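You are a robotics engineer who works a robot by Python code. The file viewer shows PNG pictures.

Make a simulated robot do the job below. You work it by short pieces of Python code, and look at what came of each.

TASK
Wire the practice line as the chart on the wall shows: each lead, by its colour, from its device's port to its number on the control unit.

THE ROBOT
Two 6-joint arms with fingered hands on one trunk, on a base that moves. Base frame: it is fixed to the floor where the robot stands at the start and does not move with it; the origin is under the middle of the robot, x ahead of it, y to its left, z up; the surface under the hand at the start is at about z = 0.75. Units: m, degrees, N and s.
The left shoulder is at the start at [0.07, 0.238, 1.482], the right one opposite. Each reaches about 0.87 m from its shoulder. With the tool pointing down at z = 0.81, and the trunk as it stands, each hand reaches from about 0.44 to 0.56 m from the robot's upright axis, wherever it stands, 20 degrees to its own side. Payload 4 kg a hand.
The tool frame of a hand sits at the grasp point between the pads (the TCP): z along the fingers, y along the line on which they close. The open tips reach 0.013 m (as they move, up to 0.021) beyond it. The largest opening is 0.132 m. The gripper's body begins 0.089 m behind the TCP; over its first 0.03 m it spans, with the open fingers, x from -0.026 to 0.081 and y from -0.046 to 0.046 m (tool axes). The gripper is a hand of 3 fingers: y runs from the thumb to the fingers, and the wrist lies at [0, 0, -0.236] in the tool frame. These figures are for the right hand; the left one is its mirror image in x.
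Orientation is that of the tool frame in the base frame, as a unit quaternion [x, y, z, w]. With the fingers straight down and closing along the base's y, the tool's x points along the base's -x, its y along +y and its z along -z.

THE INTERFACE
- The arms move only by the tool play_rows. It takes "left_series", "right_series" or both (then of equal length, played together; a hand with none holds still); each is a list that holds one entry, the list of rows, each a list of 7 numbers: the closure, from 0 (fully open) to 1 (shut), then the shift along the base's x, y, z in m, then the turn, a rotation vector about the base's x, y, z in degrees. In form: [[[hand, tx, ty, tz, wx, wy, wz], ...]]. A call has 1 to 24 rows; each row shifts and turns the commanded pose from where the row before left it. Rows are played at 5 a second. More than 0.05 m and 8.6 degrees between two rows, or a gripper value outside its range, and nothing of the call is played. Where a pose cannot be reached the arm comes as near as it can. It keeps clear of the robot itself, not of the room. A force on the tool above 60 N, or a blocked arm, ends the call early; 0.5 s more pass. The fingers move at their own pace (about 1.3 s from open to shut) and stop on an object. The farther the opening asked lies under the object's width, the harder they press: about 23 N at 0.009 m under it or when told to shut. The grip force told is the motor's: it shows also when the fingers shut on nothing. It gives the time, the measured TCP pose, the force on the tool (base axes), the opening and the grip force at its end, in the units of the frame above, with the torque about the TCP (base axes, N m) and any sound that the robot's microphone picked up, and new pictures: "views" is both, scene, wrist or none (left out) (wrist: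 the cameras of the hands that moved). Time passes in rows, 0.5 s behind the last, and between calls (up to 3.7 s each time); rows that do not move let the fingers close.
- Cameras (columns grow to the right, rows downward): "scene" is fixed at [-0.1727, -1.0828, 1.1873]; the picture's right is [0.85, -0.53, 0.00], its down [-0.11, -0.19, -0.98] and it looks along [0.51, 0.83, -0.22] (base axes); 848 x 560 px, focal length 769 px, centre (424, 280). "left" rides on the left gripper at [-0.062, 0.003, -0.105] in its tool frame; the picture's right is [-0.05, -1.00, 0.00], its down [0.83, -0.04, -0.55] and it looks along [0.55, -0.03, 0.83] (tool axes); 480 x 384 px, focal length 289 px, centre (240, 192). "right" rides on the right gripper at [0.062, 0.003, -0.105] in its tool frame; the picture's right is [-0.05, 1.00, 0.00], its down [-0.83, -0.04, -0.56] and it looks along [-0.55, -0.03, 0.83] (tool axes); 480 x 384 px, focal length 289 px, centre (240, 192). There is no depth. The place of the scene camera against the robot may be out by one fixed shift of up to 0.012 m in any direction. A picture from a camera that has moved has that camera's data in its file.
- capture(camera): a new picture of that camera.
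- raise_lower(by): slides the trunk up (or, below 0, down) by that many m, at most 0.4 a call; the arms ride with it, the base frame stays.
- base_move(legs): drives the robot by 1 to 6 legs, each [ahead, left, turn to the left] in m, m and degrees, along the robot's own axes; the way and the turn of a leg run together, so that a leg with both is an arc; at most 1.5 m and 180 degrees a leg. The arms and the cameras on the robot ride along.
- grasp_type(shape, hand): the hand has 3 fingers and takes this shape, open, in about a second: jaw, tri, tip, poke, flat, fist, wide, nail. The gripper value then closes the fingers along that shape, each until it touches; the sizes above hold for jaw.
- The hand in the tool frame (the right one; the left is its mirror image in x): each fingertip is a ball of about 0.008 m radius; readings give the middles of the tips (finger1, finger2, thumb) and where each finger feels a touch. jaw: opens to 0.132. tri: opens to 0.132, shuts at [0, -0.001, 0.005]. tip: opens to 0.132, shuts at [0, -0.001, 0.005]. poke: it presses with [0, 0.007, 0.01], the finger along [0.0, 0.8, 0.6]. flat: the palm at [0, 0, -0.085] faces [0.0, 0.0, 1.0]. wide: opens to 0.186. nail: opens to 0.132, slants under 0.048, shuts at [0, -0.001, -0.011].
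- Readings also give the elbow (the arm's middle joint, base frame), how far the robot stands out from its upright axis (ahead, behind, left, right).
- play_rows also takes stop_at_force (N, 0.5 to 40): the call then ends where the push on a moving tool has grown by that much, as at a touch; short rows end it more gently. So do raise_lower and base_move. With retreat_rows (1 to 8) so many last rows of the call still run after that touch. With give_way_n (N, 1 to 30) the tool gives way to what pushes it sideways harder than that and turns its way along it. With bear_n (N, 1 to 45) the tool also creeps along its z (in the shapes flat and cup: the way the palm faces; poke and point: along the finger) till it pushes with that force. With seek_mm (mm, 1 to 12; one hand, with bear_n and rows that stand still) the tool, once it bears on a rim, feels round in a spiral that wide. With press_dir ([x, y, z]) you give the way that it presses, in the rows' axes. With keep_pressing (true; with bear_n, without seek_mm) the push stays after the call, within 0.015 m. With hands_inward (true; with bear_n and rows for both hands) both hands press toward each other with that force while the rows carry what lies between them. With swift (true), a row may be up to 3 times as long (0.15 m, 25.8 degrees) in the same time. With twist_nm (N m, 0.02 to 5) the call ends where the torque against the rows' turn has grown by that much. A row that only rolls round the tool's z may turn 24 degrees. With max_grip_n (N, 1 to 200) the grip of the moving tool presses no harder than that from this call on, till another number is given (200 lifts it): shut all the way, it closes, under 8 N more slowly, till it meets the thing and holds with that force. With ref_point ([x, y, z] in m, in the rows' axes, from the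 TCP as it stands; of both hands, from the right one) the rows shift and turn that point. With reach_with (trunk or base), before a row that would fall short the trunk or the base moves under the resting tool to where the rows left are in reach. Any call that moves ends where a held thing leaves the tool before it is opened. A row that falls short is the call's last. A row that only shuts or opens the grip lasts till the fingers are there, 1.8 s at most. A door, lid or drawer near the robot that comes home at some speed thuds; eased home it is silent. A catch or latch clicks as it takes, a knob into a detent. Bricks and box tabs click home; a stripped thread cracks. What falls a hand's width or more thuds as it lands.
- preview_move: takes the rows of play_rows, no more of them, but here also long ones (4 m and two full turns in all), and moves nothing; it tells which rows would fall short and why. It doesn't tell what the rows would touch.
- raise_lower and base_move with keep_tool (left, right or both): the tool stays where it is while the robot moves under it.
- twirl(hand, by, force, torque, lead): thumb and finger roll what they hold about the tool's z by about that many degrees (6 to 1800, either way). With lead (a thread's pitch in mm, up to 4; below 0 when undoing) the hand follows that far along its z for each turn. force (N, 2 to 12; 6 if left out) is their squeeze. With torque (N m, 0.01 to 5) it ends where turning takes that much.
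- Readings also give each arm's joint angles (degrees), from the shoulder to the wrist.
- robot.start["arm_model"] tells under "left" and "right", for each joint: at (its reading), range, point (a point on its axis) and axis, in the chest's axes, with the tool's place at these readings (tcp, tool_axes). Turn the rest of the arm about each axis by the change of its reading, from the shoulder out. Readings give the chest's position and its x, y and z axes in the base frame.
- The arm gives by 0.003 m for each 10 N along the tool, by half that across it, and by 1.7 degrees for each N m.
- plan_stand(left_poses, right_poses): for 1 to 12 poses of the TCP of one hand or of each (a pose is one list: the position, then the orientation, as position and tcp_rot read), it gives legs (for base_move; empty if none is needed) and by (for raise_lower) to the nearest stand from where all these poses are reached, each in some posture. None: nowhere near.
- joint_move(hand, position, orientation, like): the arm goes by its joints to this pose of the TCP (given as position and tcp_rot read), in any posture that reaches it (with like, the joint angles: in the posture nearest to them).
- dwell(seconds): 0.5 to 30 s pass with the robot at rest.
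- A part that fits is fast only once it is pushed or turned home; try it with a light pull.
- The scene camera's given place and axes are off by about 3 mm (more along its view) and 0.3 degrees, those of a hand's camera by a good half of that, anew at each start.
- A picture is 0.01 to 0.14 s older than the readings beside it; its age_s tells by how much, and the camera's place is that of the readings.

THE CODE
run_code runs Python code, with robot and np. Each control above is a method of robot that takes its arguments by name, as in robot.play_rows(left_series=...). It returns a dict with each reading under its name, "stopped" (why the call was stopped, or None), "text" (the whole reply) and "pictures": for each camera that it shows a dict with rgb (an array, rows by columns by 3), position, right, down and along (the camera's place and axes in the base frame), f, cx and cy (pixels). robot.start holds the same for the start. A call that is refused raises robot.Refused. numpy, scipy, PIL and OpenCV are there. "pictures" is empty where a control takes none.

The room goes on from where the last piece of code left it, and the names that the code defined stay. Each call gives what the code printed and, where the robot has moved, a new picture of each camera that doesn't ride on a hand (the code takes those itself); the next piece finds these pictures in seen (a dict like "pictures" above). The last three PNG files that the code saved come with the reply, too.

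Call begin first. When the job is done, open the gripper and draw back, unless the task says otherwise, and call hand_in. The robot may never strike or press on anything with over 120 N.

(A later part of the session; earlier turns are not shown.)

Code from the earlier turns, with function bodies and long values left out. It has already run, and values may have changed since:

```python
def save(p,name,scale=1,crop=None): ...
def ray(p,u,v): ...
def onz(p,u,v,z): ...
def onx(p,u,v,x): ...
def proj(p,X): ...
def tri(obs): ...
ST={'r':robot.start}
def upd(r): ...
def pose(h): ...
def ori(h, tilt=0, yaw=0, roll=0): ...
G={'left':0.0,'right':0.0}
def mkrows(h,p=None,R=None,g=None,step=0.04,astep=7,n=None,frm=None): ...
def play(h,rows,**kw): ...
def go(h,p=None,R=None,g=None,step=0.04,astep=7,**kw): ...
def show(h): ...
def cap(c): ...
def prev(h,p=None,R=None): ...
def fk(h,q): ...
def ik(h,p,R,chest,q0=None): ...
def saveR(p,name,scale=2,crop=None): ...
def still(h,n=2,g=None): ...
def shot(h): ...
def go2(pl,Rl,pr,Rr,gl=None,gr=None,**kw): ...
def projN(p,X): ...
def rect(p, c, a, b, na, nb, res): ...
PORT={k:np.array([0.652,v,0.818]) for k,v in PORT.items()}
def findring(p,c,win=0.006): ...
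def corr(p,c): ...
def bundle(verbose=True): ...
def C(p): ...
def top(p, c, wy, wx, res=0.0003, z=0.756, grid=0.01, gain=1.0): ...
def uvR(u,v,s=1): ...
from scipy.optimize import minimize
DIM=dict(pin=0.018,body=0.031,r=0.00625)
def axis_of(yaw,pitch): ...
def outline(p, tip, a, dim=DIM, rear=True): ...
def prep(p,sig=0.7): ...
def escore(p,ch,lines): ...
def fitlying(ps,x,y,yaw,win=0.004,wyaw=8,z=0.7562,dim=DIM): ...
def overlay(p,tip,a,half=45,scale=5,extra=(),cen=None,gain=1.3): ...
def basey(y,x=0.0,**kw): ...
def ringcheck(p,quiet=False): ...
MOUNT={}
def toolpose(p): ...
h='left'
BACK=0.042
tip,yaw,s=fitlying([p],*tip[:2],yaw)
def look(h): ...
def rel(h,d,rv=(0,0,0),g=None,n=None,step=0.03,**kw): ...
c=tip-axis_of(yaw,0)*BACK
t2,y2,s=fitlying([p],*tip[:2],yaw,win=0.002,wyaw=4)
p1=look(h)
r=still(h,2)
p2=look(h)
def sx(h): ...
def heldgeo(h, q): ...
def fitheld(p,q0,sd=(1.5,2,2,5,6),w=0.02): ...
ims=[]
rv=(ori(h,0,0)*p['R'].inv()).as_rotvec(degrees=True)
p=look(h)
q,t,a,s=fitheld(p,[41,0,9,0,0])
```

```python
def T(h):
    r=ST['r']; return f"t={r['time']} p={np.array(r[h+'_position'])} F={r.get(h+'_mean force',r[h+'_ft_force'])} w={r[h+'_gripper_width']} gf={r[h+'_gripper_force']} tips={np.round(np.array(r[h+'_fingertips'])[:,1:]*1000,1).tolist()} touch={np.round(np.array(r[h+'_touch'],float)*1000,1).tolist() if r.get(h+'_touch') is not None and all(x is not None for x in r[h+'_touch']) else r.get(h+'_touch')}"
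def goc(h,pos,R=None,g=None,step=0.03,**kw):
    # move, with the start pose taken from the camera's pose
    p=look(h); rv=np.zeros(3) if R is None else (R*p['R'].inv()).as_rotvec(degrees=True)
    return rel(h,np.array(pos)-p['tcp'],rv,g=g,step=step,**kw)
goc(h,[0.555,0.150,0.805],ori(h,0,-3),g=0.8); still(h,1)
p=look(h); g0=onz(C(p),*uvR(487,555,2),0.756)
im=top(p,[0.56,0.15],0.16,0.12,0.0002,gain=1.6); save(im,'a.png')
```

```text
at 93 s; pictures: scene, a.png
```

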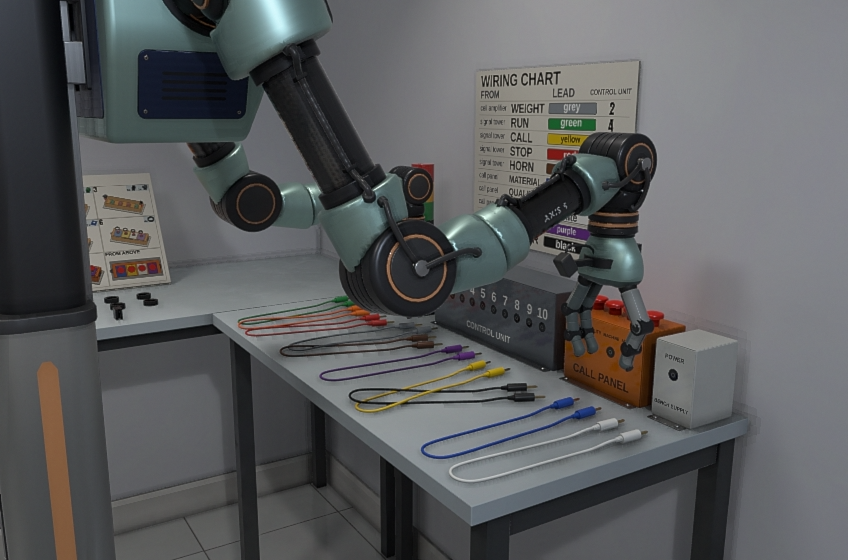

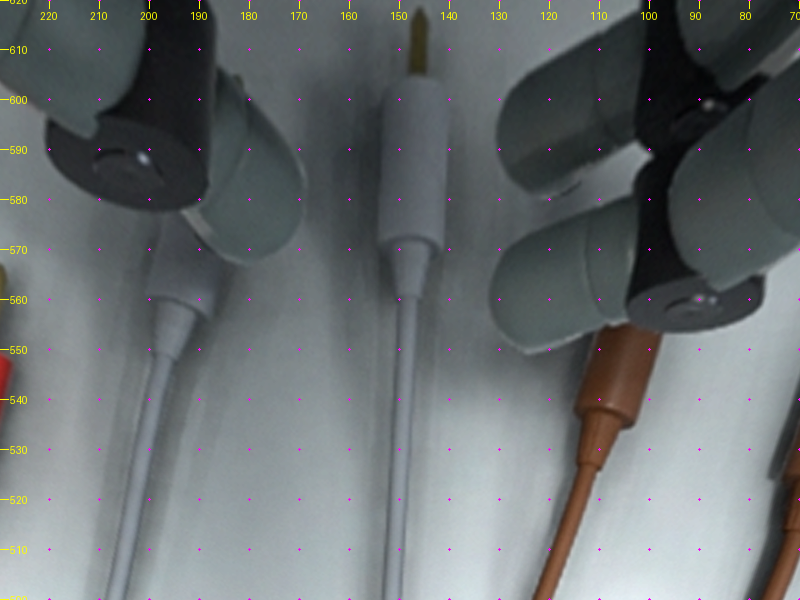

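```python
def descend(h,tip,yaw,back,g=0.82,lat=-0.0005):
    c=tip-axis_of(yaw,0)*back
    goc(h,[c[0],c[1],0.772],ori(h,0,yaw),g=g,step=0.012); still(h,1)
    p=look(h); t2,y2,s=fitlying([p],*tip[:2],yaw,win=0.003,wyaw=4)
    e=p['R'].inv().apply(t2-axis_of(y2,0)*back-p['tcp']); e[2]=0; e[1]-=lat
    rv=(ori(h,0,y2)*p['R'].inv()).as_rotvec(degrees=True)
    print('fit',t2,round(y2,1),round(s,2),'corr',e*1000,rv)
    rel(h,p['R'].apply(e)+[0,0,0.768-p['tcp'][2]],rv,n=2); 
    r=rel(h,[0,0,-0.010],n=12,stop_at_force=2.0)
    return t2,y2
tip,yaw,s=fitlying([p],0.618,0.146,-3); print(tip,yaw,s)
descend(h,tip,yaw,0.033)
r=play(h,[[G[h],0,0,0,0,0,0]]*3,bear_n=4); print(T(h))
r=play(h,[[1.0,0,0,0,0,0,0]]*3,bear_n=4,max_grip_n=5); print(T(h))
p1=look(h)
rel(h,[0,0,0.010],n=3); print(T(h))
ims=[]
for i in range(5):
    upd(robot.dwell(seconds=2)); print(T(h)); pp=look(h)
    q,t,a,s=fitheld(pp,[33,0,8,0,0]); print(q,round(s,2))
    if i in (0,4): ims.append(overlay(pp,t,a,55,4,gain=2))
q,t,a,s=fitheld(p1,[33,0,8,0,0]); print(q)
save(np.hstack([overlay(p1,t,a,55,4,gain=2)]+ims),'a.png')
```

```text
[0.6178 0.146  0.7562] -2.187535297345365 3.4773969650268555
fit [0.6175 0.1473 0.7562] -3.1 3.41 corr [-0.6854 -0.0753  0.    ] [ 0.011  -0.1948 -0.917 ]
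STOPPED stopped in row 7 (left hand): the force on the tool changed by as much as was asked; the commanded pose now lies on the row's line, as far along as the tool got
t=98.2 p=[0.5861 0.1496 0.7638] F=[-0.06, 0.1, 3.06] w=0.0246 gf=0.1 tips=[[19.4, 4.7], [20.7, 5.0], [-21.2, 4.3]] touch=[[-0.0124, 0.019, 0.0135], None, [-0.0017, -0.0224, 0.014]]
t=99.3 p=[0.5838 0.1491 0.7652] F=[-0.1, 0.56, 4.12] w=0.008 gf=4.4 tips=[[11.8, 6.3], [12.4, 6.3], [-14.5, 3.3]] touch=[[-12.7, 8.8, 12.3], [10.6, 6.1, 7.5], [-1.1, -11.9, 11.2]]
t=100.3 p=[0.5846 0.1484 0.773 ] F=[-1.1, 0.2, 0.3] w=0.0086 gf=5.3 tips=[[11.8, 6.3], [11.6, 4.9], [-12.4, 4.2]] touch=[[-12.2, 6.6, 7.3], [11.6, 6.3, 7.8], [-0.2, -6.7, 6.7]]
t=102.3 p=[0.5846 0.1483 0.773 ] F=[0.05, 0.04, -0.2] w=0.0086 gf=4.8 tips=[[10.5, 5.3], [10.9, 4.5], [-12.4, 4.2]] touch=[[-10.8, 5.6, 8.8], [12.0, 5.1, 8.2], [0.4, -5.6, 6.2]]
[32.4497 -1.7402  9.1076 -0.7108 -1.8393] 3.27
t=104.3 p=[0.5846 0.1483 0.773 ] F=[-0.01, -0.22, -0.15] w=0.0086 gf=4.9 tips=[[10.5, 5.3], [10.9, 4.5], [-12.4, 4.2]] touch=[[-10.6, 4.5, 8.0], [12.5, 5.0, 8.2], [-0.2, -6.2, 6.9]]
[32.0243 -1.7211  9.1771 -0.7758  0.1411] 3.25
t=106.3 p=[0.5846 0.1484 0.773 ] F=[0.01, 0.13, -0.16] w=0.0086 gf=4.6 tips=[[10.5, 5.3], [10.9, 4.5], [-12.4, 4.2]] touch=[[-11.1, 5.4, 7.6], [12.3, 5.4, 7.9], [0.1, -6.2, 7.4]]
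[32.503  -1.7245  9.2138 -0.7714 -1.5664] 3.25
t=108.3 p=[0.5847 0.1484 0.773 ] F=[-0.02, 0.02, -0.18] w=0.0074 gf=5.0 tips=[[10.3, 5.5], [10.0, 5.0], [-12.4, 4.2]] touch=[[-12.1, 3.6, 7.5], [12.1, 3.6, 6.6], [0.2, -7.0, 7.3]]
[31.7662 -1.9272  9.2647 -1.7336  0.8377] 3.26
t=110.3 p=[0.5846 0.1484 0.773 ] F=[-0.13, 0.11, -0.01] w=0.0075 gf=4.9 tips=[[10.3, 5.5], [10.0, 5.0], [-12.4, 4.2]] touch=[[-11.4, 3.7, 6.7], [12.1, 3.6, 7.4], [-0.8, -7.4, 6.9]]
[31.709  -1.8651  9.2266 -1.4804  0.4137] 3.22
[32.2438 -1.6399  8.4885 -2.9045  0.3962]
at 110 s; pictures: scene, a.png
```

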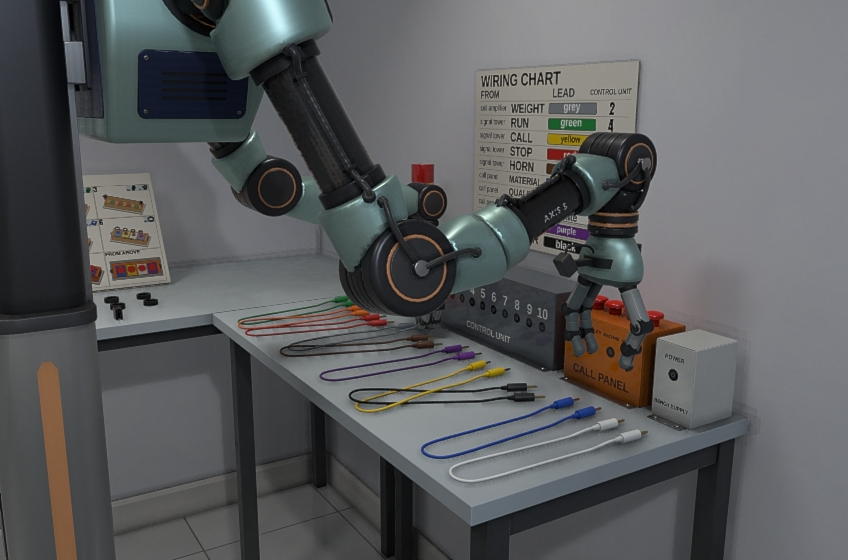

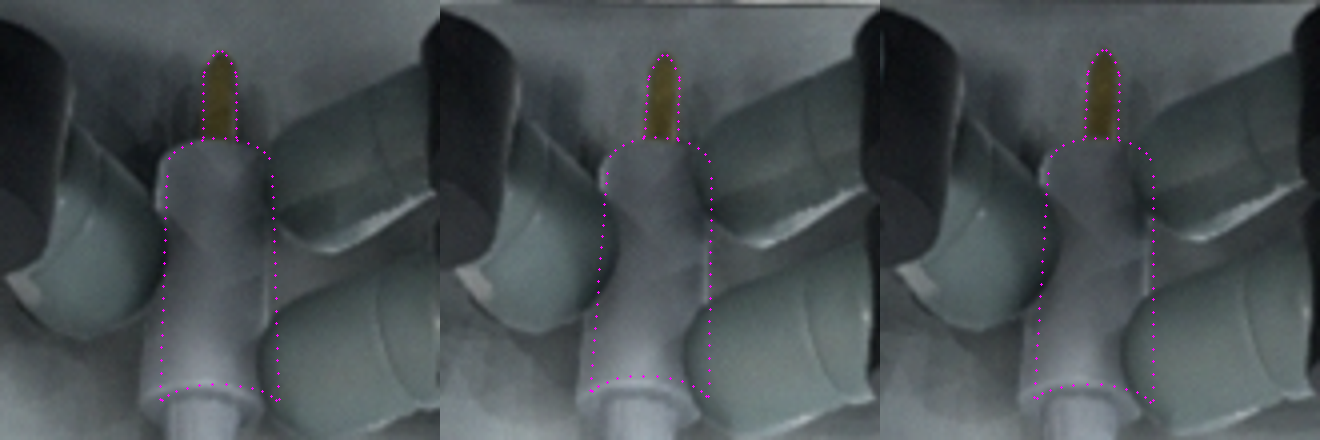

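```python
def outline(p,tip,a,dim=DIM,rear=True):
    v=tip-a*0.03-p['position']; v/=np.linalg.norm(v)
    n=np.cross(a,v); n/=np.linalg.norm(n); m=np.cross(n,a); m*=-np.sign(m@v)
    P,B,r=dim['pin'],dim['body'],dim['r']; out=[]
    back=(a@v)>0
    hid=r*abs(a@v)/max(0.2,abs(m@v)) if back else 0
    s=np.linspace(0.004,max(0.006,P-hid-0.001),8)
    for sg in (1,-1):
        out.append(tip-s[:,None]*a+sg*0.002*n)
        s2=np.linspace(P+0.001,P+B-0.001,20); out.append(tip-s2[:,None]*a+sg*r*n)
    tp=np.array([(0.0035,-0.0019),(0.002,-0.0014),(0.0007,-0.0008),(0,-0.0003),(0,0.0003),(0.0007,0.0008),(0.002,0.0014),(0.0035,0.0019)])
    out.append(tip-tp[:,:1]*a+tp[:,1:]*n)
    t=np.radians(np.linspace(-70,70,12))
    out.append(tip-P*a+r*(np.sin(t)[:,None]*n+(1 if back else -1)*np.cos(t)[:,None]*m))
    out.append(tip-(P+B)*a+r*(np.sin(t)[:,None]*n+np.cos(t)[:,None]*m))
    s3=np.linspace(0.0015,0.009,8)
    for sg in (1,-1): out.append(tip-(P+B+s3)[:,None]*a+sg*(0.0039-s3*0.13)[:,None]*n)
    return out
def fitheld(p,q0,sd=(1.5,2,1.5,5,6),w=0.02):
    h=p['hand']; pc=C(p); ch=prep(pc); ch2=prep(pc,1.3); q0=np.array(q0,float); sd=np.array(sd,float)
    def world(q):
        t,a=heldgeo(h,q); return p['tcp']+p['R'].apply(t),p['R'].apply(a)
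    def f(q,c):
        t,a=world(q); L=outline(pc,t,a); L=[L[0],L[2],L[4],L[5][1:-1],L[6][1:-1],L[7],L[8]]
        return -escore(pc,c,L)+w*(((q-q0)/sd)**2).sum()
    cand=[(f(q,ch2),q) for q in [q0+[dx,dy,0,dw,dp] for dx in (-2,0,2) for dy in (-2,-1,0,1,2) for dw in (-6,-3,0,3,6) for dp in (-4,0,4)]]
    cand.sort(key=lambda t:t[0]); best=None
    for _,q in cand[:4]:
        s=minimize(f,q,args=(ch,),method='Nelder-Mead',options=dict(initial_simplex=np.vstack([q,q+np.diag([1,0.5,1,2,2])]),xatol=0.03,fatol=1e-3,maxfev=1200))
        if best is None or s.fun<best.fun: best=s
    t,a=world(best.x); return best.x,t,a,-best.fun
q,t,a,s=fitheld(pp,[33,-1,9,0,0]); print(q,s); ims=[overlay(pp,t,a,60,4,gain=2)]
rel(h,[0,0,0.03],n=6); print(T(h))
goc(h,[0.650-0.033-0.012,PORT['2'][1]-0.002,0.8292],ori(h,0,0),step=0.006); still(h,1); print(T(h))
p=look(h); q,t,a,s=fitheld(p,q); print(q,t,a,s); ims.append(overlay(p,t,a,60,4,gain=2,extra=[PORT['2']])); ringcheck(p)
save(np.hstack(ims),'a.png',1.3); saveR(p,'l.png')
```

```text
[31.7461 -2.509   9.5194 -0.1607  0.5749] 3.380912579457466
t=112.0 p=[0.5846 0.1493 0.8024] F=[-0.7, -0.2, -0.2] w=0.0075 gf=4.7 tips=[[10.3, 5.5], [10.0, 5.0], [-12.4, 4.2]] touch=[[-11.4, 3.7, 6.7], [11.5, 4.5, 6.8], [0.4, -7.2, 7.0]]
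t=114.0 p=[0.6052 0.1467 0.8297] F=[-0.46, 0.28, 0.26] w=0.0075 gf=4.8 tips=[[10.3, 5.5], [10.0, 5.0], [-12.4, 4.2]] touch=[[-11.7, 4.4, 7.0], [12.1, 4.3, 6.5], [-0.5, -7.1, 7.5]]
[31.0701 -2.7768  8.6655  0.2364  1.1547] [0.6363 0.1481 0.8208] [ 0.9997 -0.0083  0.024 ] 3.6279512281290622
{'1': [-0.9, 0.2], '2': [-0.9, 0.2]}
at 114 s; pictures: scene, a.png, l.png
```

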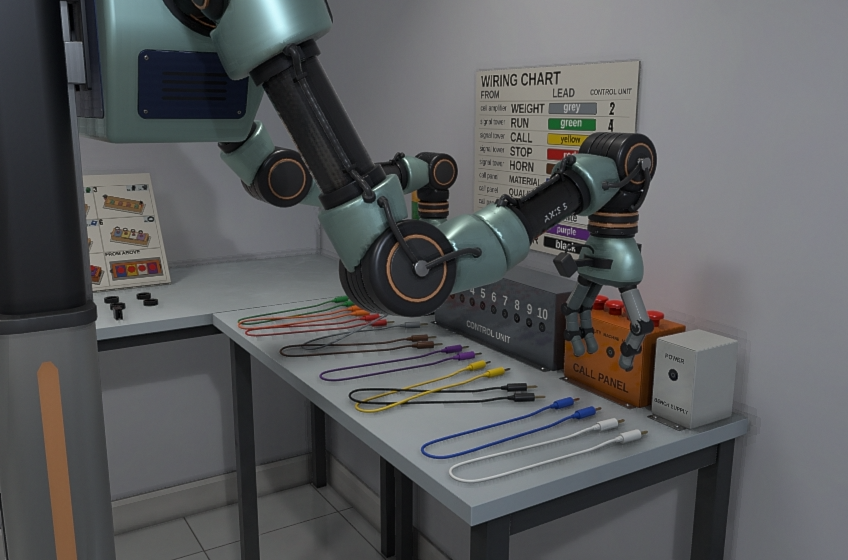

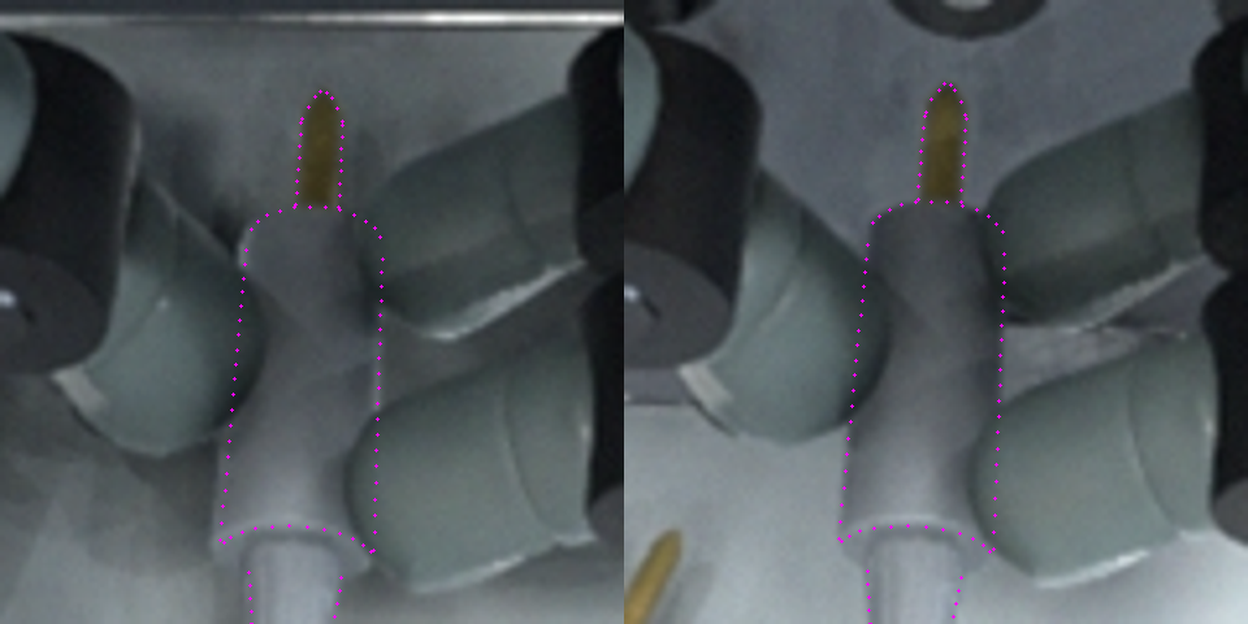

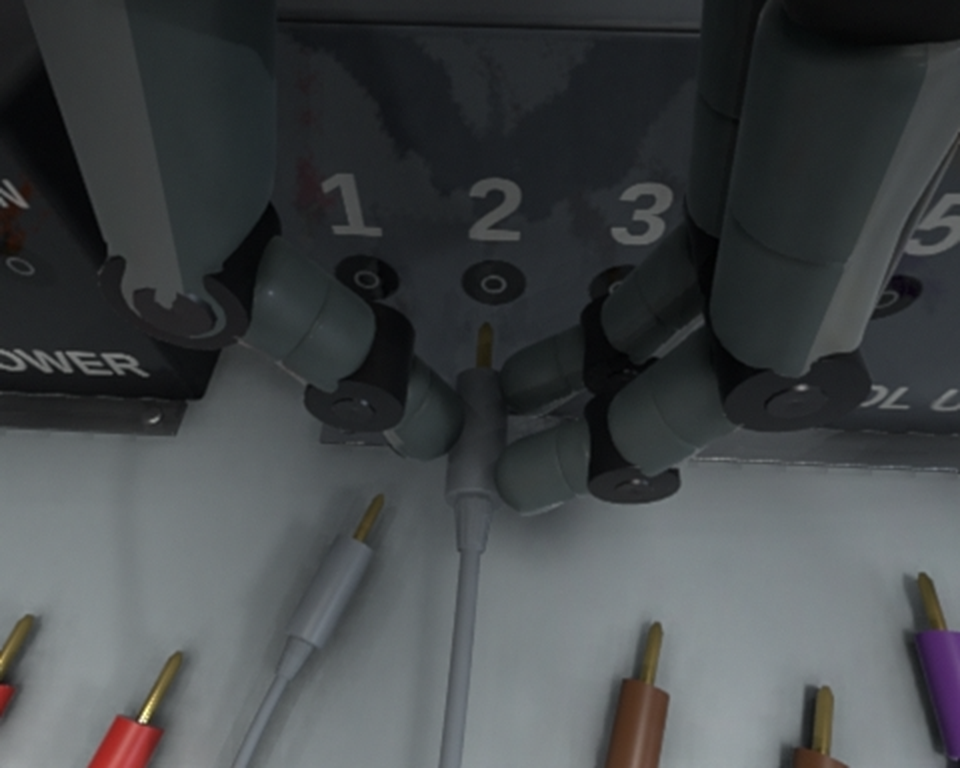

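```python
def measure(h,port,q):
    p=look(h); q,t,a,s=fitheld(p,q)
    X,sc=findring(C(p),PORT[port],0.004)
    if sc<0.6: X=PORT[port]; print('no ring',sc)
    return p,q,t,a,X,s,sc
p,q,t,a,X,s,sc=measure(h,'2',q)
rel(h,X-t-[0.004,0,0],n=3); still(h,1)
p,q,t,a,X,s,sc=measure(h,'2',q); print(q,(X-t)*1000,a,s,sc); ims=[overlay(p,t,a,60,4,gain=2,extra=[X])]
d=X-t; d[0]=0
rel(h,d,n=1); still(h,1)
for i in range(3):
    r=rel(h,[0.004,0,0],n=5,stop_at_force=1.5); print(T(h))
    p=look(h); q2,t,a,s=fitheld(p,q); print(p['tcp'],q2); ims.append(overlay(p,t,a,60,4,gain=2))
    if r['stopped']: break
save(np.hstack(ims),'a.png',1)
```

```text
[30.0821 -2.6625  6.9305  0.1484 -0.0559] [4.172  0.4465 1.1737] [ 1.     -0.0067  0.0013] 3.539926208166173 0.9247615
t=117.8 p=[0.6192 0.1441 0.8303] F=[0.4, 0.4, -0.4] w=0.0068 gf=4.7 tips=[[10.3, 5.5], [11.0, 5.4], [-12.5, 4.3]] touch=[[-10.7, 4.6, 7.4], [12.5, 5.4, 7.3], [-0.4, -5.9, 7.1]]
[0.6178 0.1448 0.829 ] [29.7908 -2.2004  6.6735  1.1453 -0.6135]
t=119.0 p=[0.6224 0.146  0.8289] F=[-0.3, -0.3, 0.3] w=0.0069 gf=5.3 tips=[[10.3, 5.5], [11.0, 5.4], [-12.5, 4.3]] touch=[[-10.8, 3.9, 6.7], [11.7, 4.9, 6.5], [0.4, -5.9, 6.9]]
[0.6221 0.1457 0.829 ] [29.8319 -2.2393  6.231   0.6816 -3.092 ]
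STOPPED stopped in row 5 (left hand): the force on the tool changed by as much as was asked; the commanded pose now lies on the row's line, as far along as the tool got
t=120.5 p=[0.6239 0.1456 0.8302] F=[0.2, 0.8, -0.3] w=0.0069 gf=4.6 tips=[[10.3, 5.5], [11.0, 5.4], [-12.5, 4.3]] touch=[[-10.8, 4.0, 7.3], [12.7, 4.0, 7.5], [-0.1, -5.8, 6.7]]
[0.6251 0.1461 0.828 ] [29.3602 -2.2678  6.5578 -0.6167 -3.811 ]
at 120 s; pictures: scene, a.png
```

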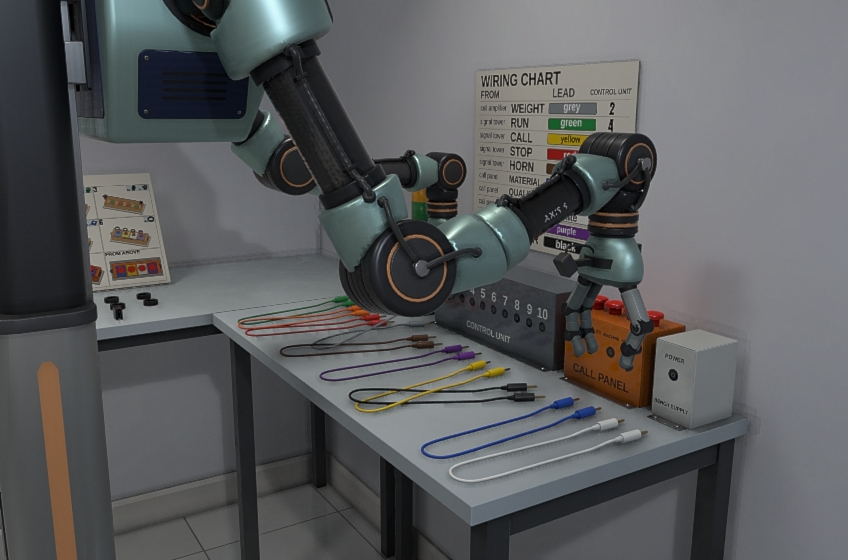

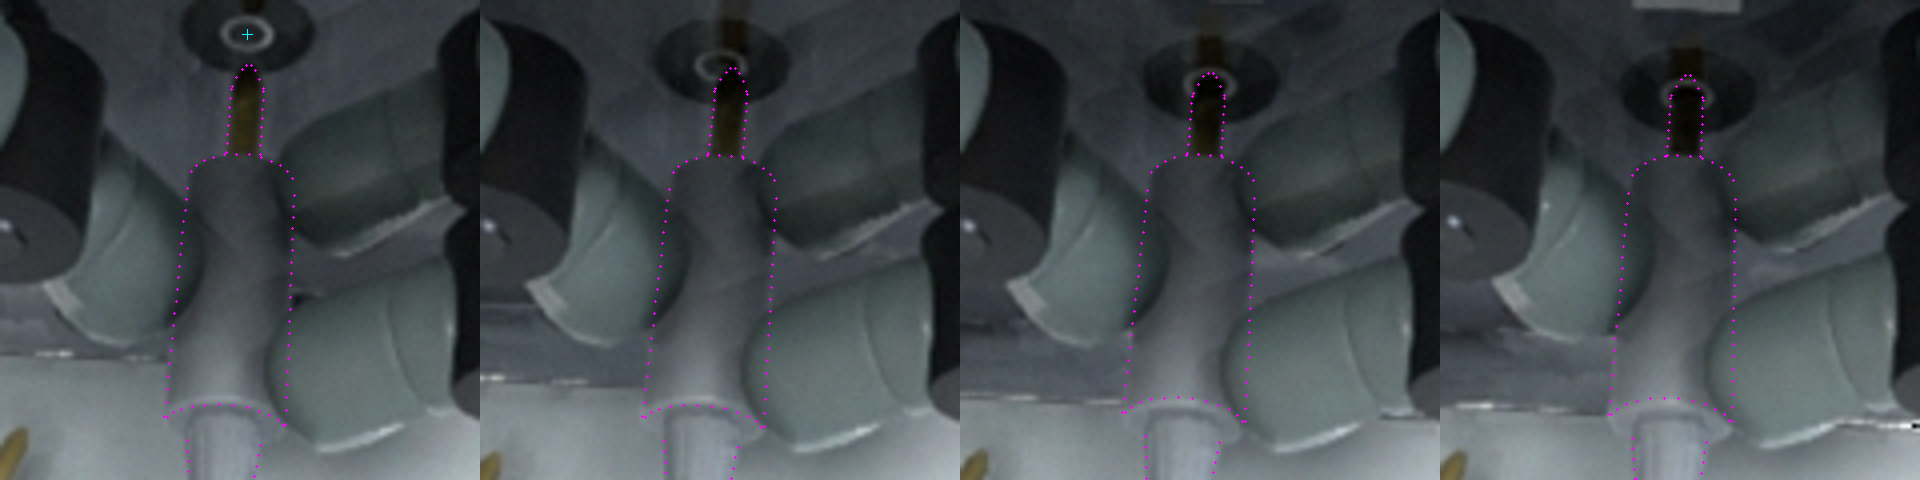

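```python
ims=[]
for i in range(3):
    r=rel(h,[0.003,0,0],n=5,stop_at_force=4); print(T(h),r[h+'_torque'],r['text'].split('chest axes')[1][60:])
    p=look(h); q2,t,a,s=fitheld(p,[32,-2.5,9,0,0]); print(p['tcp'],q2); ims.append(overlay(p,t,a,60,4,gain=2))
    if r['stopped']: break
save(np.hstack(ims),'a.png',1); saveR(p,'l.png')
```

```text
t=121.6 p=[0.6247 0.1454 0.8294] F=[-2.6, 0.1, 0.0] w=0.0068 gf=4.6 tips=[[10.3, 5.5], [11.0, 5.4], [-12.5, 4.3]] touch=[[-11.5, 4.1, 7.2], [12.3, 5.3, 7.4], [-0.1, -4.5, 6.3]] [0.0, 0.03, 0.02] -0.0001, 1.0]]
[0.6263 0.1449 0.8307] [30.9217 -2.4759  9.87    0.3198 -4.1541]
t=122.9 p=[0.629  0.1448 0.8304] F=[-2.7, 0.4, 2.8] w=0.0057 gf=5.0 tips=[[7.0, 4.4], [8.9, 4.8], [-9.3, 3.1]] touch=[[-8.3, 5.1, 12.0], [7.7, 4.2, 8.6], [1.0, -5.2, 7.7]] [-0.03, 0.01, 0.02] -0.0003, 1.0]]
[0.6294 0.1441 0.8294] [30.7356 -3.772   9.9944  2.5338 -5.0508]
STOPPED stopped in row 5 (left hand): the force on the tool changed by as much as was asked; the commanded pose now lies on the row's line, as far along as the tool got
t=124.7 p=[0.6302 0.1453 0.8293] F=[-4.0, 0.8, 1.8] w=0.0055 gf=5.2 tips=[[7.0, 4.4], [7.7, 4.0], [-9.3, 3.1]] touch=[[-7.3, 5.2, 11.9], [20.4, 38.0, -46.9], [1.2, -4.5, 8.2]] [0.05, -0.11, -0.04] -0.0002, 1.0]]
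stopped in row 5 (left hand): the force on the tool changed by as much as was asked; the commanded pose now lies on the row's line, as far along as the tool got
[0.6308 0.1454 0.8284] [33.1133 -3.619   8.6723  2.7349 -3.6445]
at 125 s; pictures: scene, a.png, l.png
```

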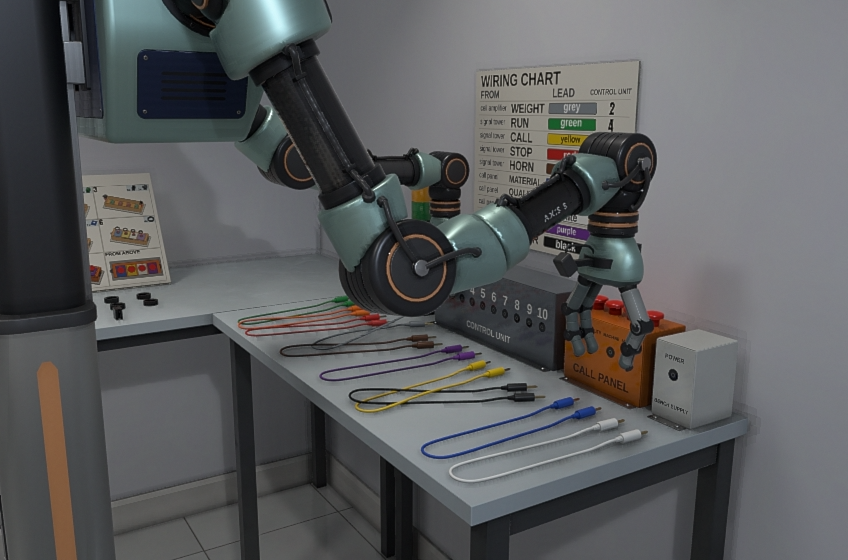

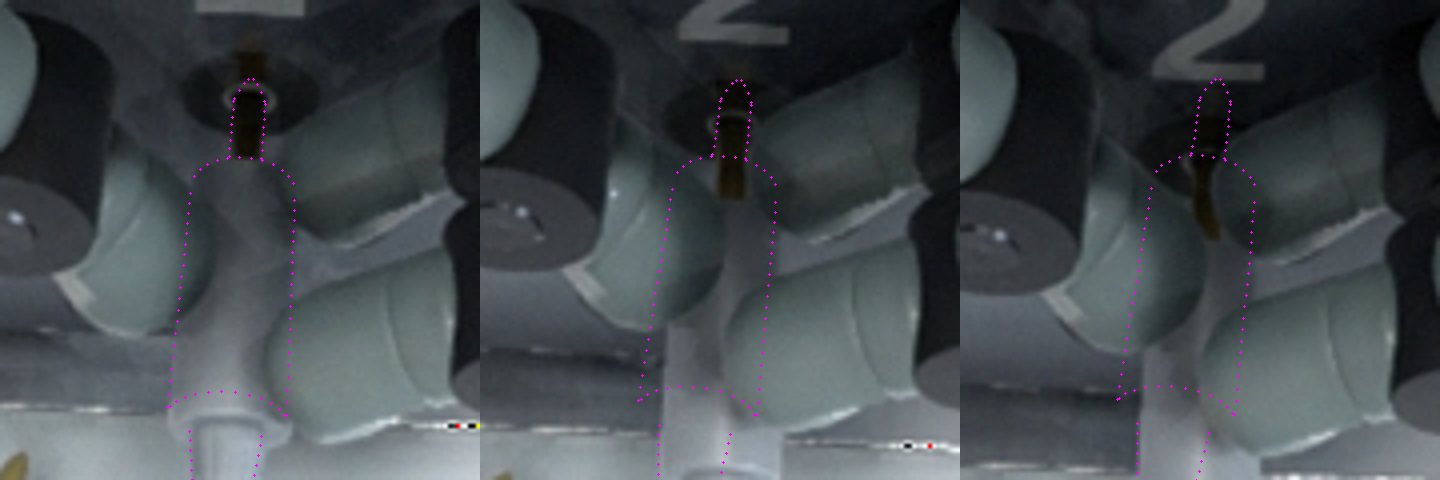

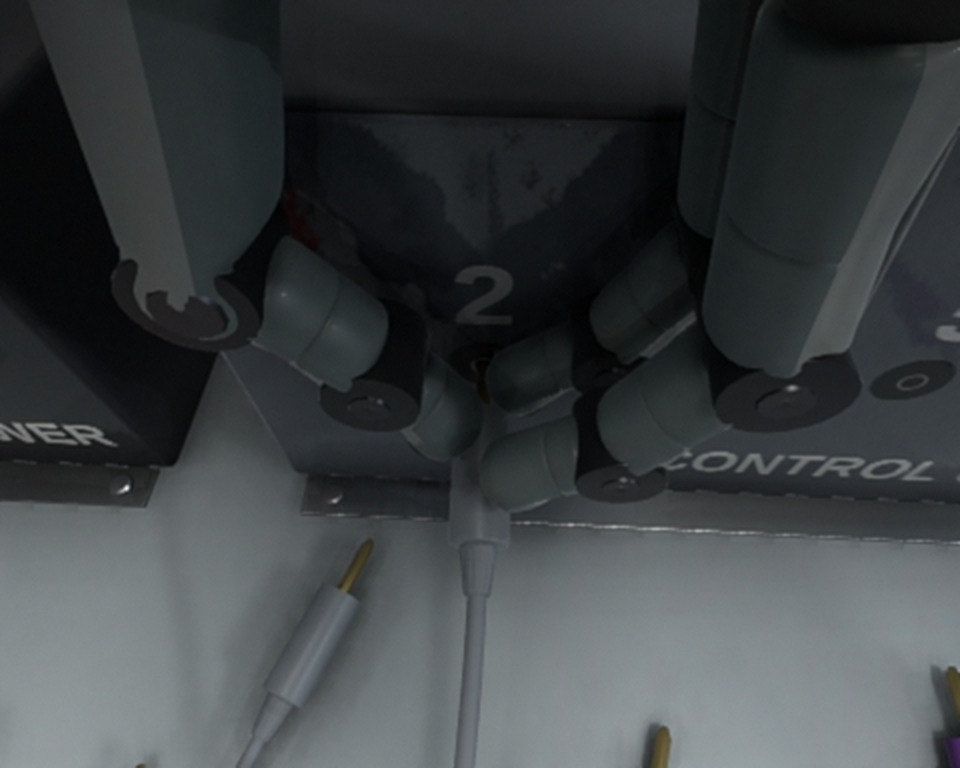

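```python
def fitin(p,port,depth0=0.005,yaw0=0,pitch0=0,parts=(1,3,6,7,8),X=None):
    # plug whose axis passes through the port's mouth: depth, yaw, pitch
    pc=C(p); ch=prep(pc); ch2=prep(pc,1.3); X=PORT[port] if X is None else X
    def geo(q): a=axis_of(q[1],q[2]); return X+a*q[0]/1000,a
    def f(q,c):
        t,a=geo(q); L=outline(pc,t,a); return -escore(pc,c,[L[i] for i in parts])
    cand=[(f(q,ch2),q) for q in [np.array([depth0*1000+dx,yaw0+dw,pitch0+dp]) for dx in np.arange(-8,8.1,1) for dw in (-6,-4,-2,0,2,4,6) for dp in (-4,0,4,8)]]
    cand.sort(key=lambda t:t[0]); best=None
    for _,q in cand[:3]:
        s=minimize(f,q,args=(ch,),method='Nelder-Mead',options=dict(initial_simplex=np.vstack([q,q+np.diag([1,1,2])]),xatol=0.03,fatol=1e-3))
        if best is None or s.fun<best.fun: best=s
    return (best.x,*geo(best.x),-best.fun)
print(ringcheck(p))
qq,t,a,s=fitin(p,'2'); print(qq,s)
save(overlay(p,t,a,70,6,gain=2.2),'a.png')
```

```text
{}
{}
[4.9874 0.1644 9.6388] 2.8043599128723145
at 125 s; pictures: a.png
```

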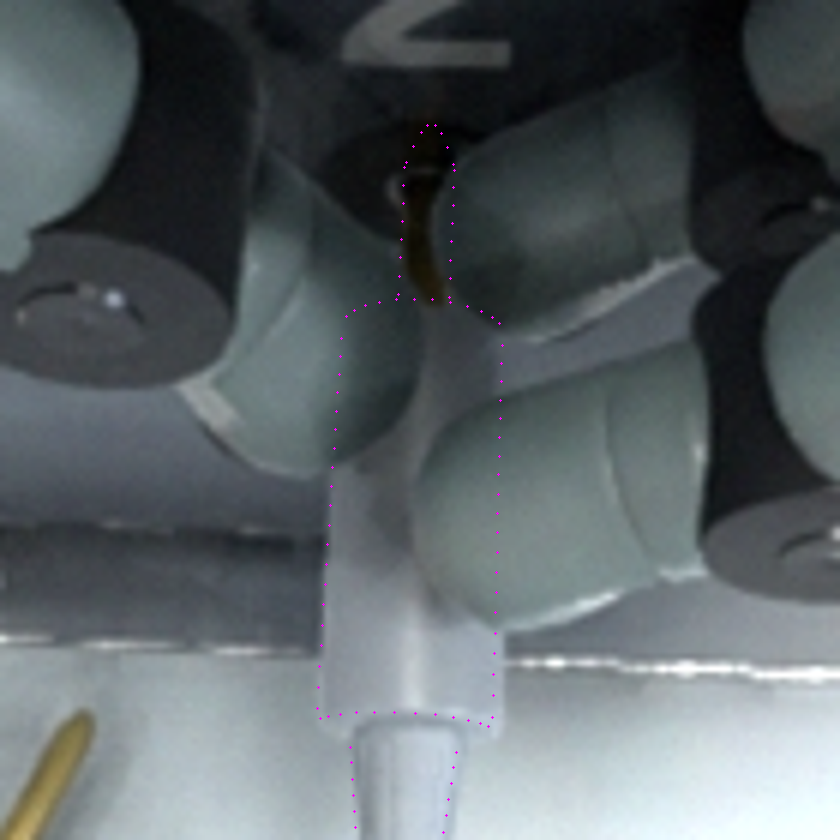

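```python
r=play(h,[[0.83,-0.001,0,0,0,0,0],[0.83,0,0,0,0,0,0],[0.83,0,0,0,0,0,0]]); print(T(h)); print(r['text'].split('chest axes')[1][60:])
p=look(h); qq,t,a,s=fitin(p,'2',0.005,0,5,parts=(1,3,5,6,7,8)); print(qq,s)
save(overlay(p,t,a,70,5,gain=2.2),'a.png'); saveR(p,'l.png')
```

```text
t=126.7 p=[0.6309 0.1442 0.8288] F=[-1.46, 0.1, -0.18] w=0.0245 gf=0.1 tips=[[18.3, 5.4], [21.0, 4.9], [-20.3, 4.1]] touch=[None, [0.0207, 0.0448, -0.0491], None]
-0.0003, 1.0]]
[ 2.6304  1.5799 -1.2111] 3.110722780227661
at 127 s; pictures: scene, a.png, l.png
```

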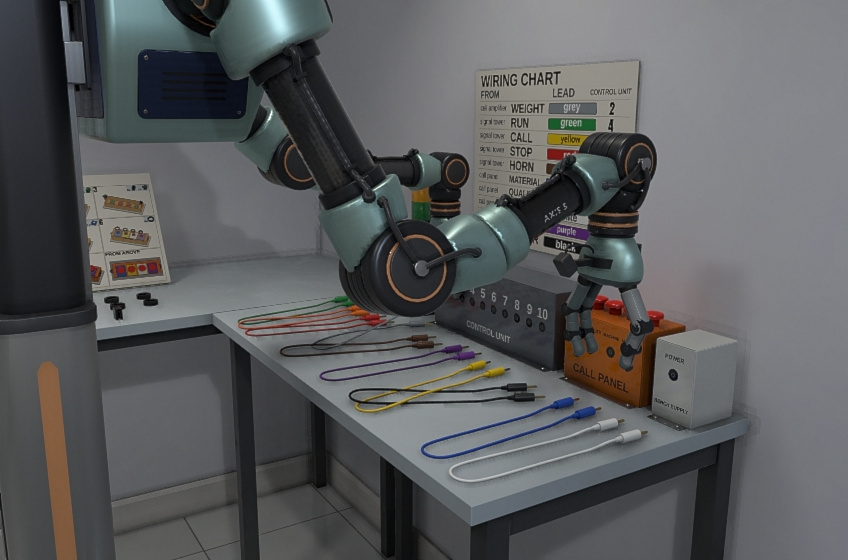

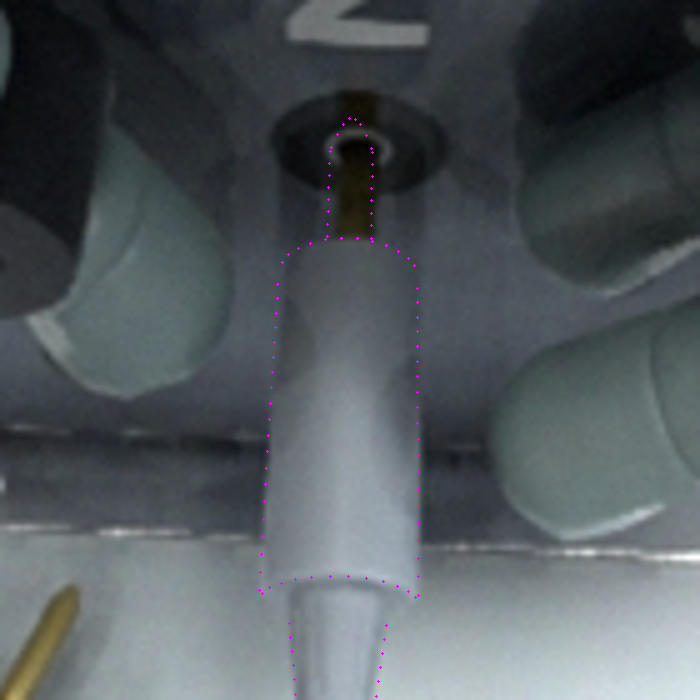

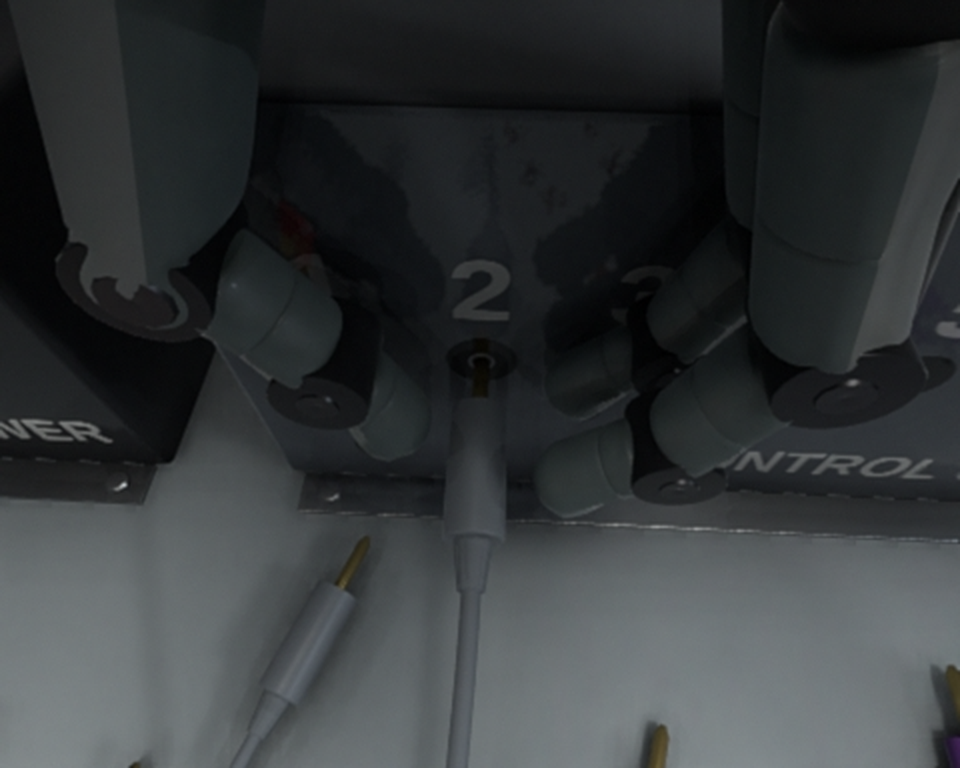

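```python
rel(h,[-0.008,0,0],n=2)
goc(h,[0.6105,PORT['2'][1]-0.002,0.8240],ori(h,0,0),step=0.005); still(h,1)
p=look(h); print(ringcheck(p,True).keys()); qq,t,a,s=fitin(p,'2',0.004,0,0,parts=(1,3,5,6,7,8)); print(qq,s,p['tcp'],p['R'].inv().apply(t-a*0.048-p['tcp']))
r=play(h,[[1.0,0,0,0,0,0,0]]*3,max_grip_n=20); print(T(h))
p=look(h); ims=[overlay(p,t,a,70,3,gain=2.2)]
for i in range(6):
    r=rel(h,[0.003,0,0],n=3,stop_at_force=15); print(T(h),r['text'].split('chest axes')[1][72:])
    p=look(h); qq,t,a,s=fitin(p,'2',qq[0]/1000+0.002,0,0,parts=(5,6,7,8)); print('   ',p['tcp'],qq,s); ims.append(overlay(p,t,a,70,3,gain=2.2))
    if r['stopped'] or p['tcp'][0]>0.627: break
ims+=[np.zeros_like(ims[0])]*(8-len(ims))
save(np.vstack([np.hstack(ims[:4]),np.hstack(ims[4:])]),'a.png',0.9)
```

```text
dict_keys(['1', '3'])
[7.3155 1.6542 7.0713] 2.781580686569214 [0.6107 0.1454 0.8244] [-0.001  -0.0012  0.0094]
t=130.3 p=[0.6095 0.1466 0.8242] F=[-0.24, -0.14, 0.23] w=0.0077 gf=6.7 tips=[[5.5, 3.6], [10.3, 4.7], [-11.0, 3.0]] touch=[[-8.6, 2.4, 10.9], [11.5, 5.0, 5.4], [-0.3, -4.9, 6.2]]
t=131.4 p=[0.6119 0.1465 0.8239] F=[-3.4, -0.7, 0.8] w=0.0055 gf=7.4 tips=[[5.5, 3.6], [10.3, 4.7], [-11.0, 3.0]] touch=[[-7.5, 3.0, 12.7], [12.2, 5.4, 6.8], [0.9, -4.4, 6.6]] ]]
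    [0.6118 0.147  0.8233] [ 3.0235 -1.3397  6.5747] 2.8657636642456055
t=132.3 p=[0.6124 0.1463 0.8235] F=[-5.9, -1.8, 1.7] w=0.0028 gf=12.1 tips=[[3.2, 5.4], [10.3, 4.7], [-9.0, 3.2]] touch=[[-7.1, 3.3, 12.9], [11.9, 4.6, 6.8], [0.7, -4.0, 7.4]] ]]
    [0.6133 0.1458 0.8232] [14.4103 -5.7432  0.365 ] 3.076659917831421
t=133.3 p=[0.614  0.1452 0.8249] F=[-8.4, -2.2, 0.1] w=0.0 gf=5.1 tips=[[2.1, 3.0], [9.1, 5.1], [-5.5, 2.1]] touch=[[-0.0073, 0.0003, 0.0106], [0.0123, 0.0034, 0.0076], None] ]]
    [0.6148 0.1448 0.8246] [22.3986  0.8541 14.1853] 2.9463067054748535
t=134.2 p=[0.6145 0.1451 0.823 ] F=[-14.0, -1.3, 1.5] w=0.0 gf=4.9 tips=[[2.1, 3.0], [9.1, 5.1], [-7.4, 1.2]] touch=[[-7.2, -0.3, 12.0], [11.9, 2.2, 6.5], [-0.1, -3.4, 8.3]] 
    [0.6151 0.1455 0.8234] [31.7398 -2.8676  5.1272] 3.0599422454833984
t=135.0 p=[0.6156 0.1463 0.8227] F=[-18.2, -1.4, 1.2] w=0.0 gf=4.8 tips=[[2.1, 3.0], [9.1, 5.1], [-7.4, 1.2]] touch=[[-6.8, -0.5, 12.5], [12.1, 3.7, 6.7], [1.3, -5.0, 9.1]] 
    [0.6164 0.1449 0.8222] [29.9893  0.448  -2.39  ] 2.9898488521575928
t=135.9 p=[0.6148 0.1451 0.8222] F=[-23.8, -2.1, 2.6] w=0.0 gf=5.0 tips=[[3.0, 5.3], [9.1, 5.1], [-7.4, 1.2]] touch=[[-6.9, 0.8, 13.5], [11.4, 4.1, 7.1], [1.7, -6.1, 9.2]] 
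    [0.6148 0.146  0.8212] [ 42.2484   4.1262 -12.3564] 3.245051622390747
at 136 s; pictures: scene, a.png
```

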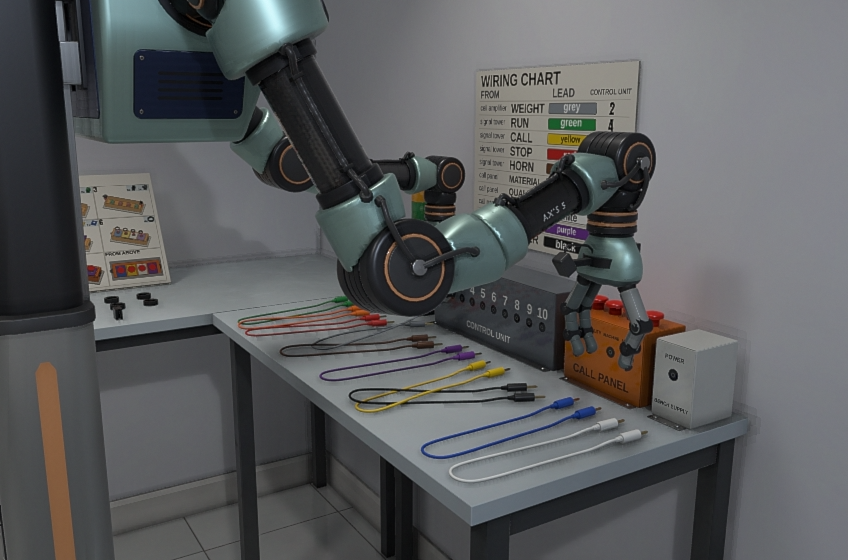

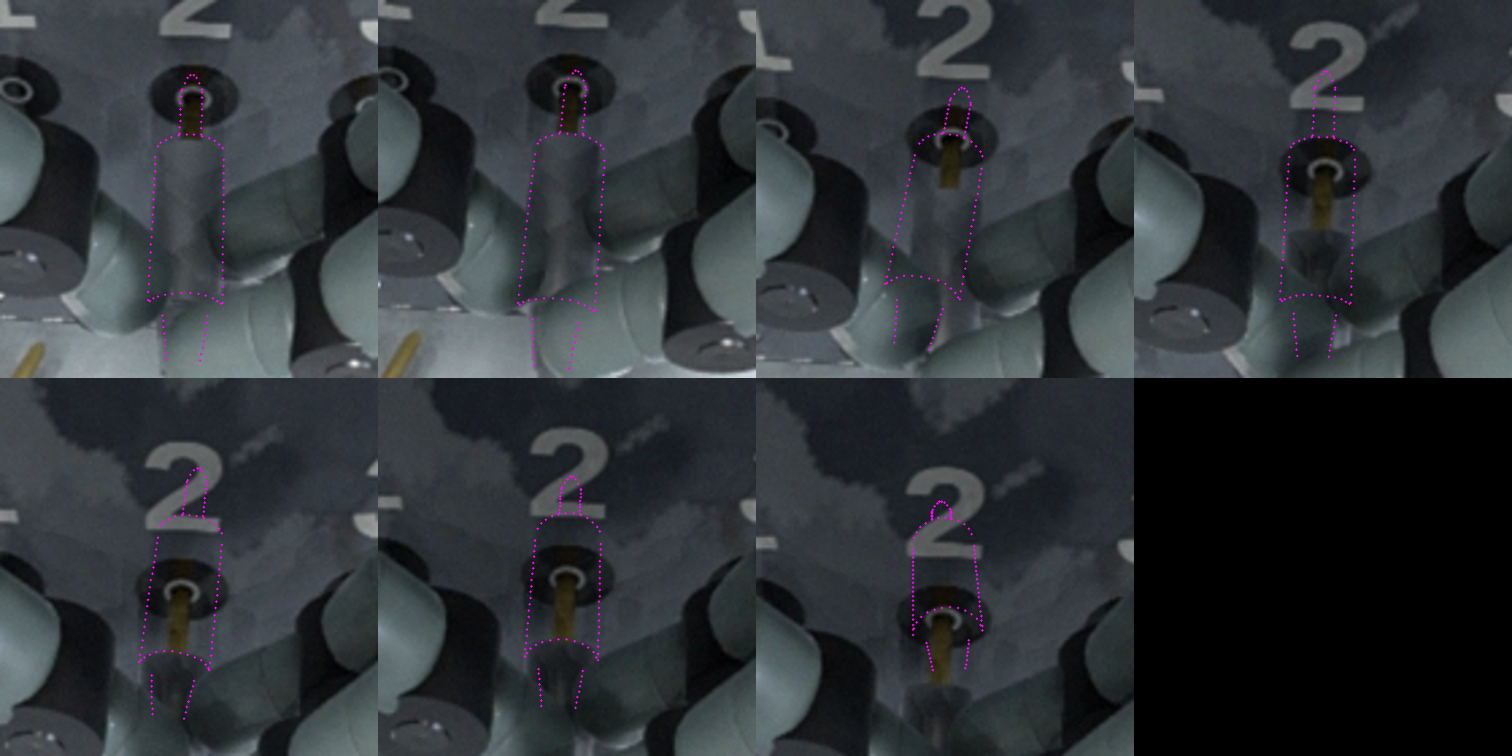

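```python
p=look(h); print((p['R']*ori(h).inv()).as_rotvec(degrees=True))
rel(h,[-0.014,0,0],n=5); print(T(h))
r=play(h,[[0.8,0,0,0,0,0,0]]*3); print(T(h))
p=look(h); print(p['tcp'],(p['R']*ori(h).inv()).as_rotvec(degrees=True)); saveR(p,'l.png')
for P,R in [([0.56,-0.30,0.83],ori('right',40,70)),([0.55,-0.25,0.83],ori('right',50,75)),([0.52,-0.20,0.83],ori('right',45,70))]:
    prev('right',P,R)
```

```text
[-0.0845  1.6239  0.0053]
t=137.2 p=[0.6134 0.146  0.8257] F=[-0.9, -1.0, 1.1] w=0.0 gf=4.9 tips=[[2.9, 4.0], [9.1, 5.1], [-7.4, 1.2]] touch=[None, [0.0131, 0.003, 0.008], None]
t=139.0 p=[0.6128 0.1471 0.8239] F=[0.04, -0.69, 0.49] w=0.0266 gf=0.0 tips=[[21.0, 4.6], [20.8, 4.2], [-22.2, 3.7]] touch=None
[0.6128 0.1478 0.8244] [-0.0914 -0.0326  0.2529]
every row is in reach
right fingertips at the last pose, as now bent (base frame): [[0.526, -0.293, 0.82], [0.532, -0.276, 0.835], [0.594, -0.309, 0.828]]
every row is in reach
right fingertips at the last pose, as now bent (base frame): [[0.516, -0.245, 0.819], [0.52, -0.23, 0.837], [0.584, -0.256, 0.829]]
every row is in reach
right fingertips at the last pose, as now bent (base frame): [[0.486, -0.192, 0.819], [0.492, -0.176, 0.836], [0.554, -0.209, 0.828]]
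at 139 s; pictures: scene, l.png
```

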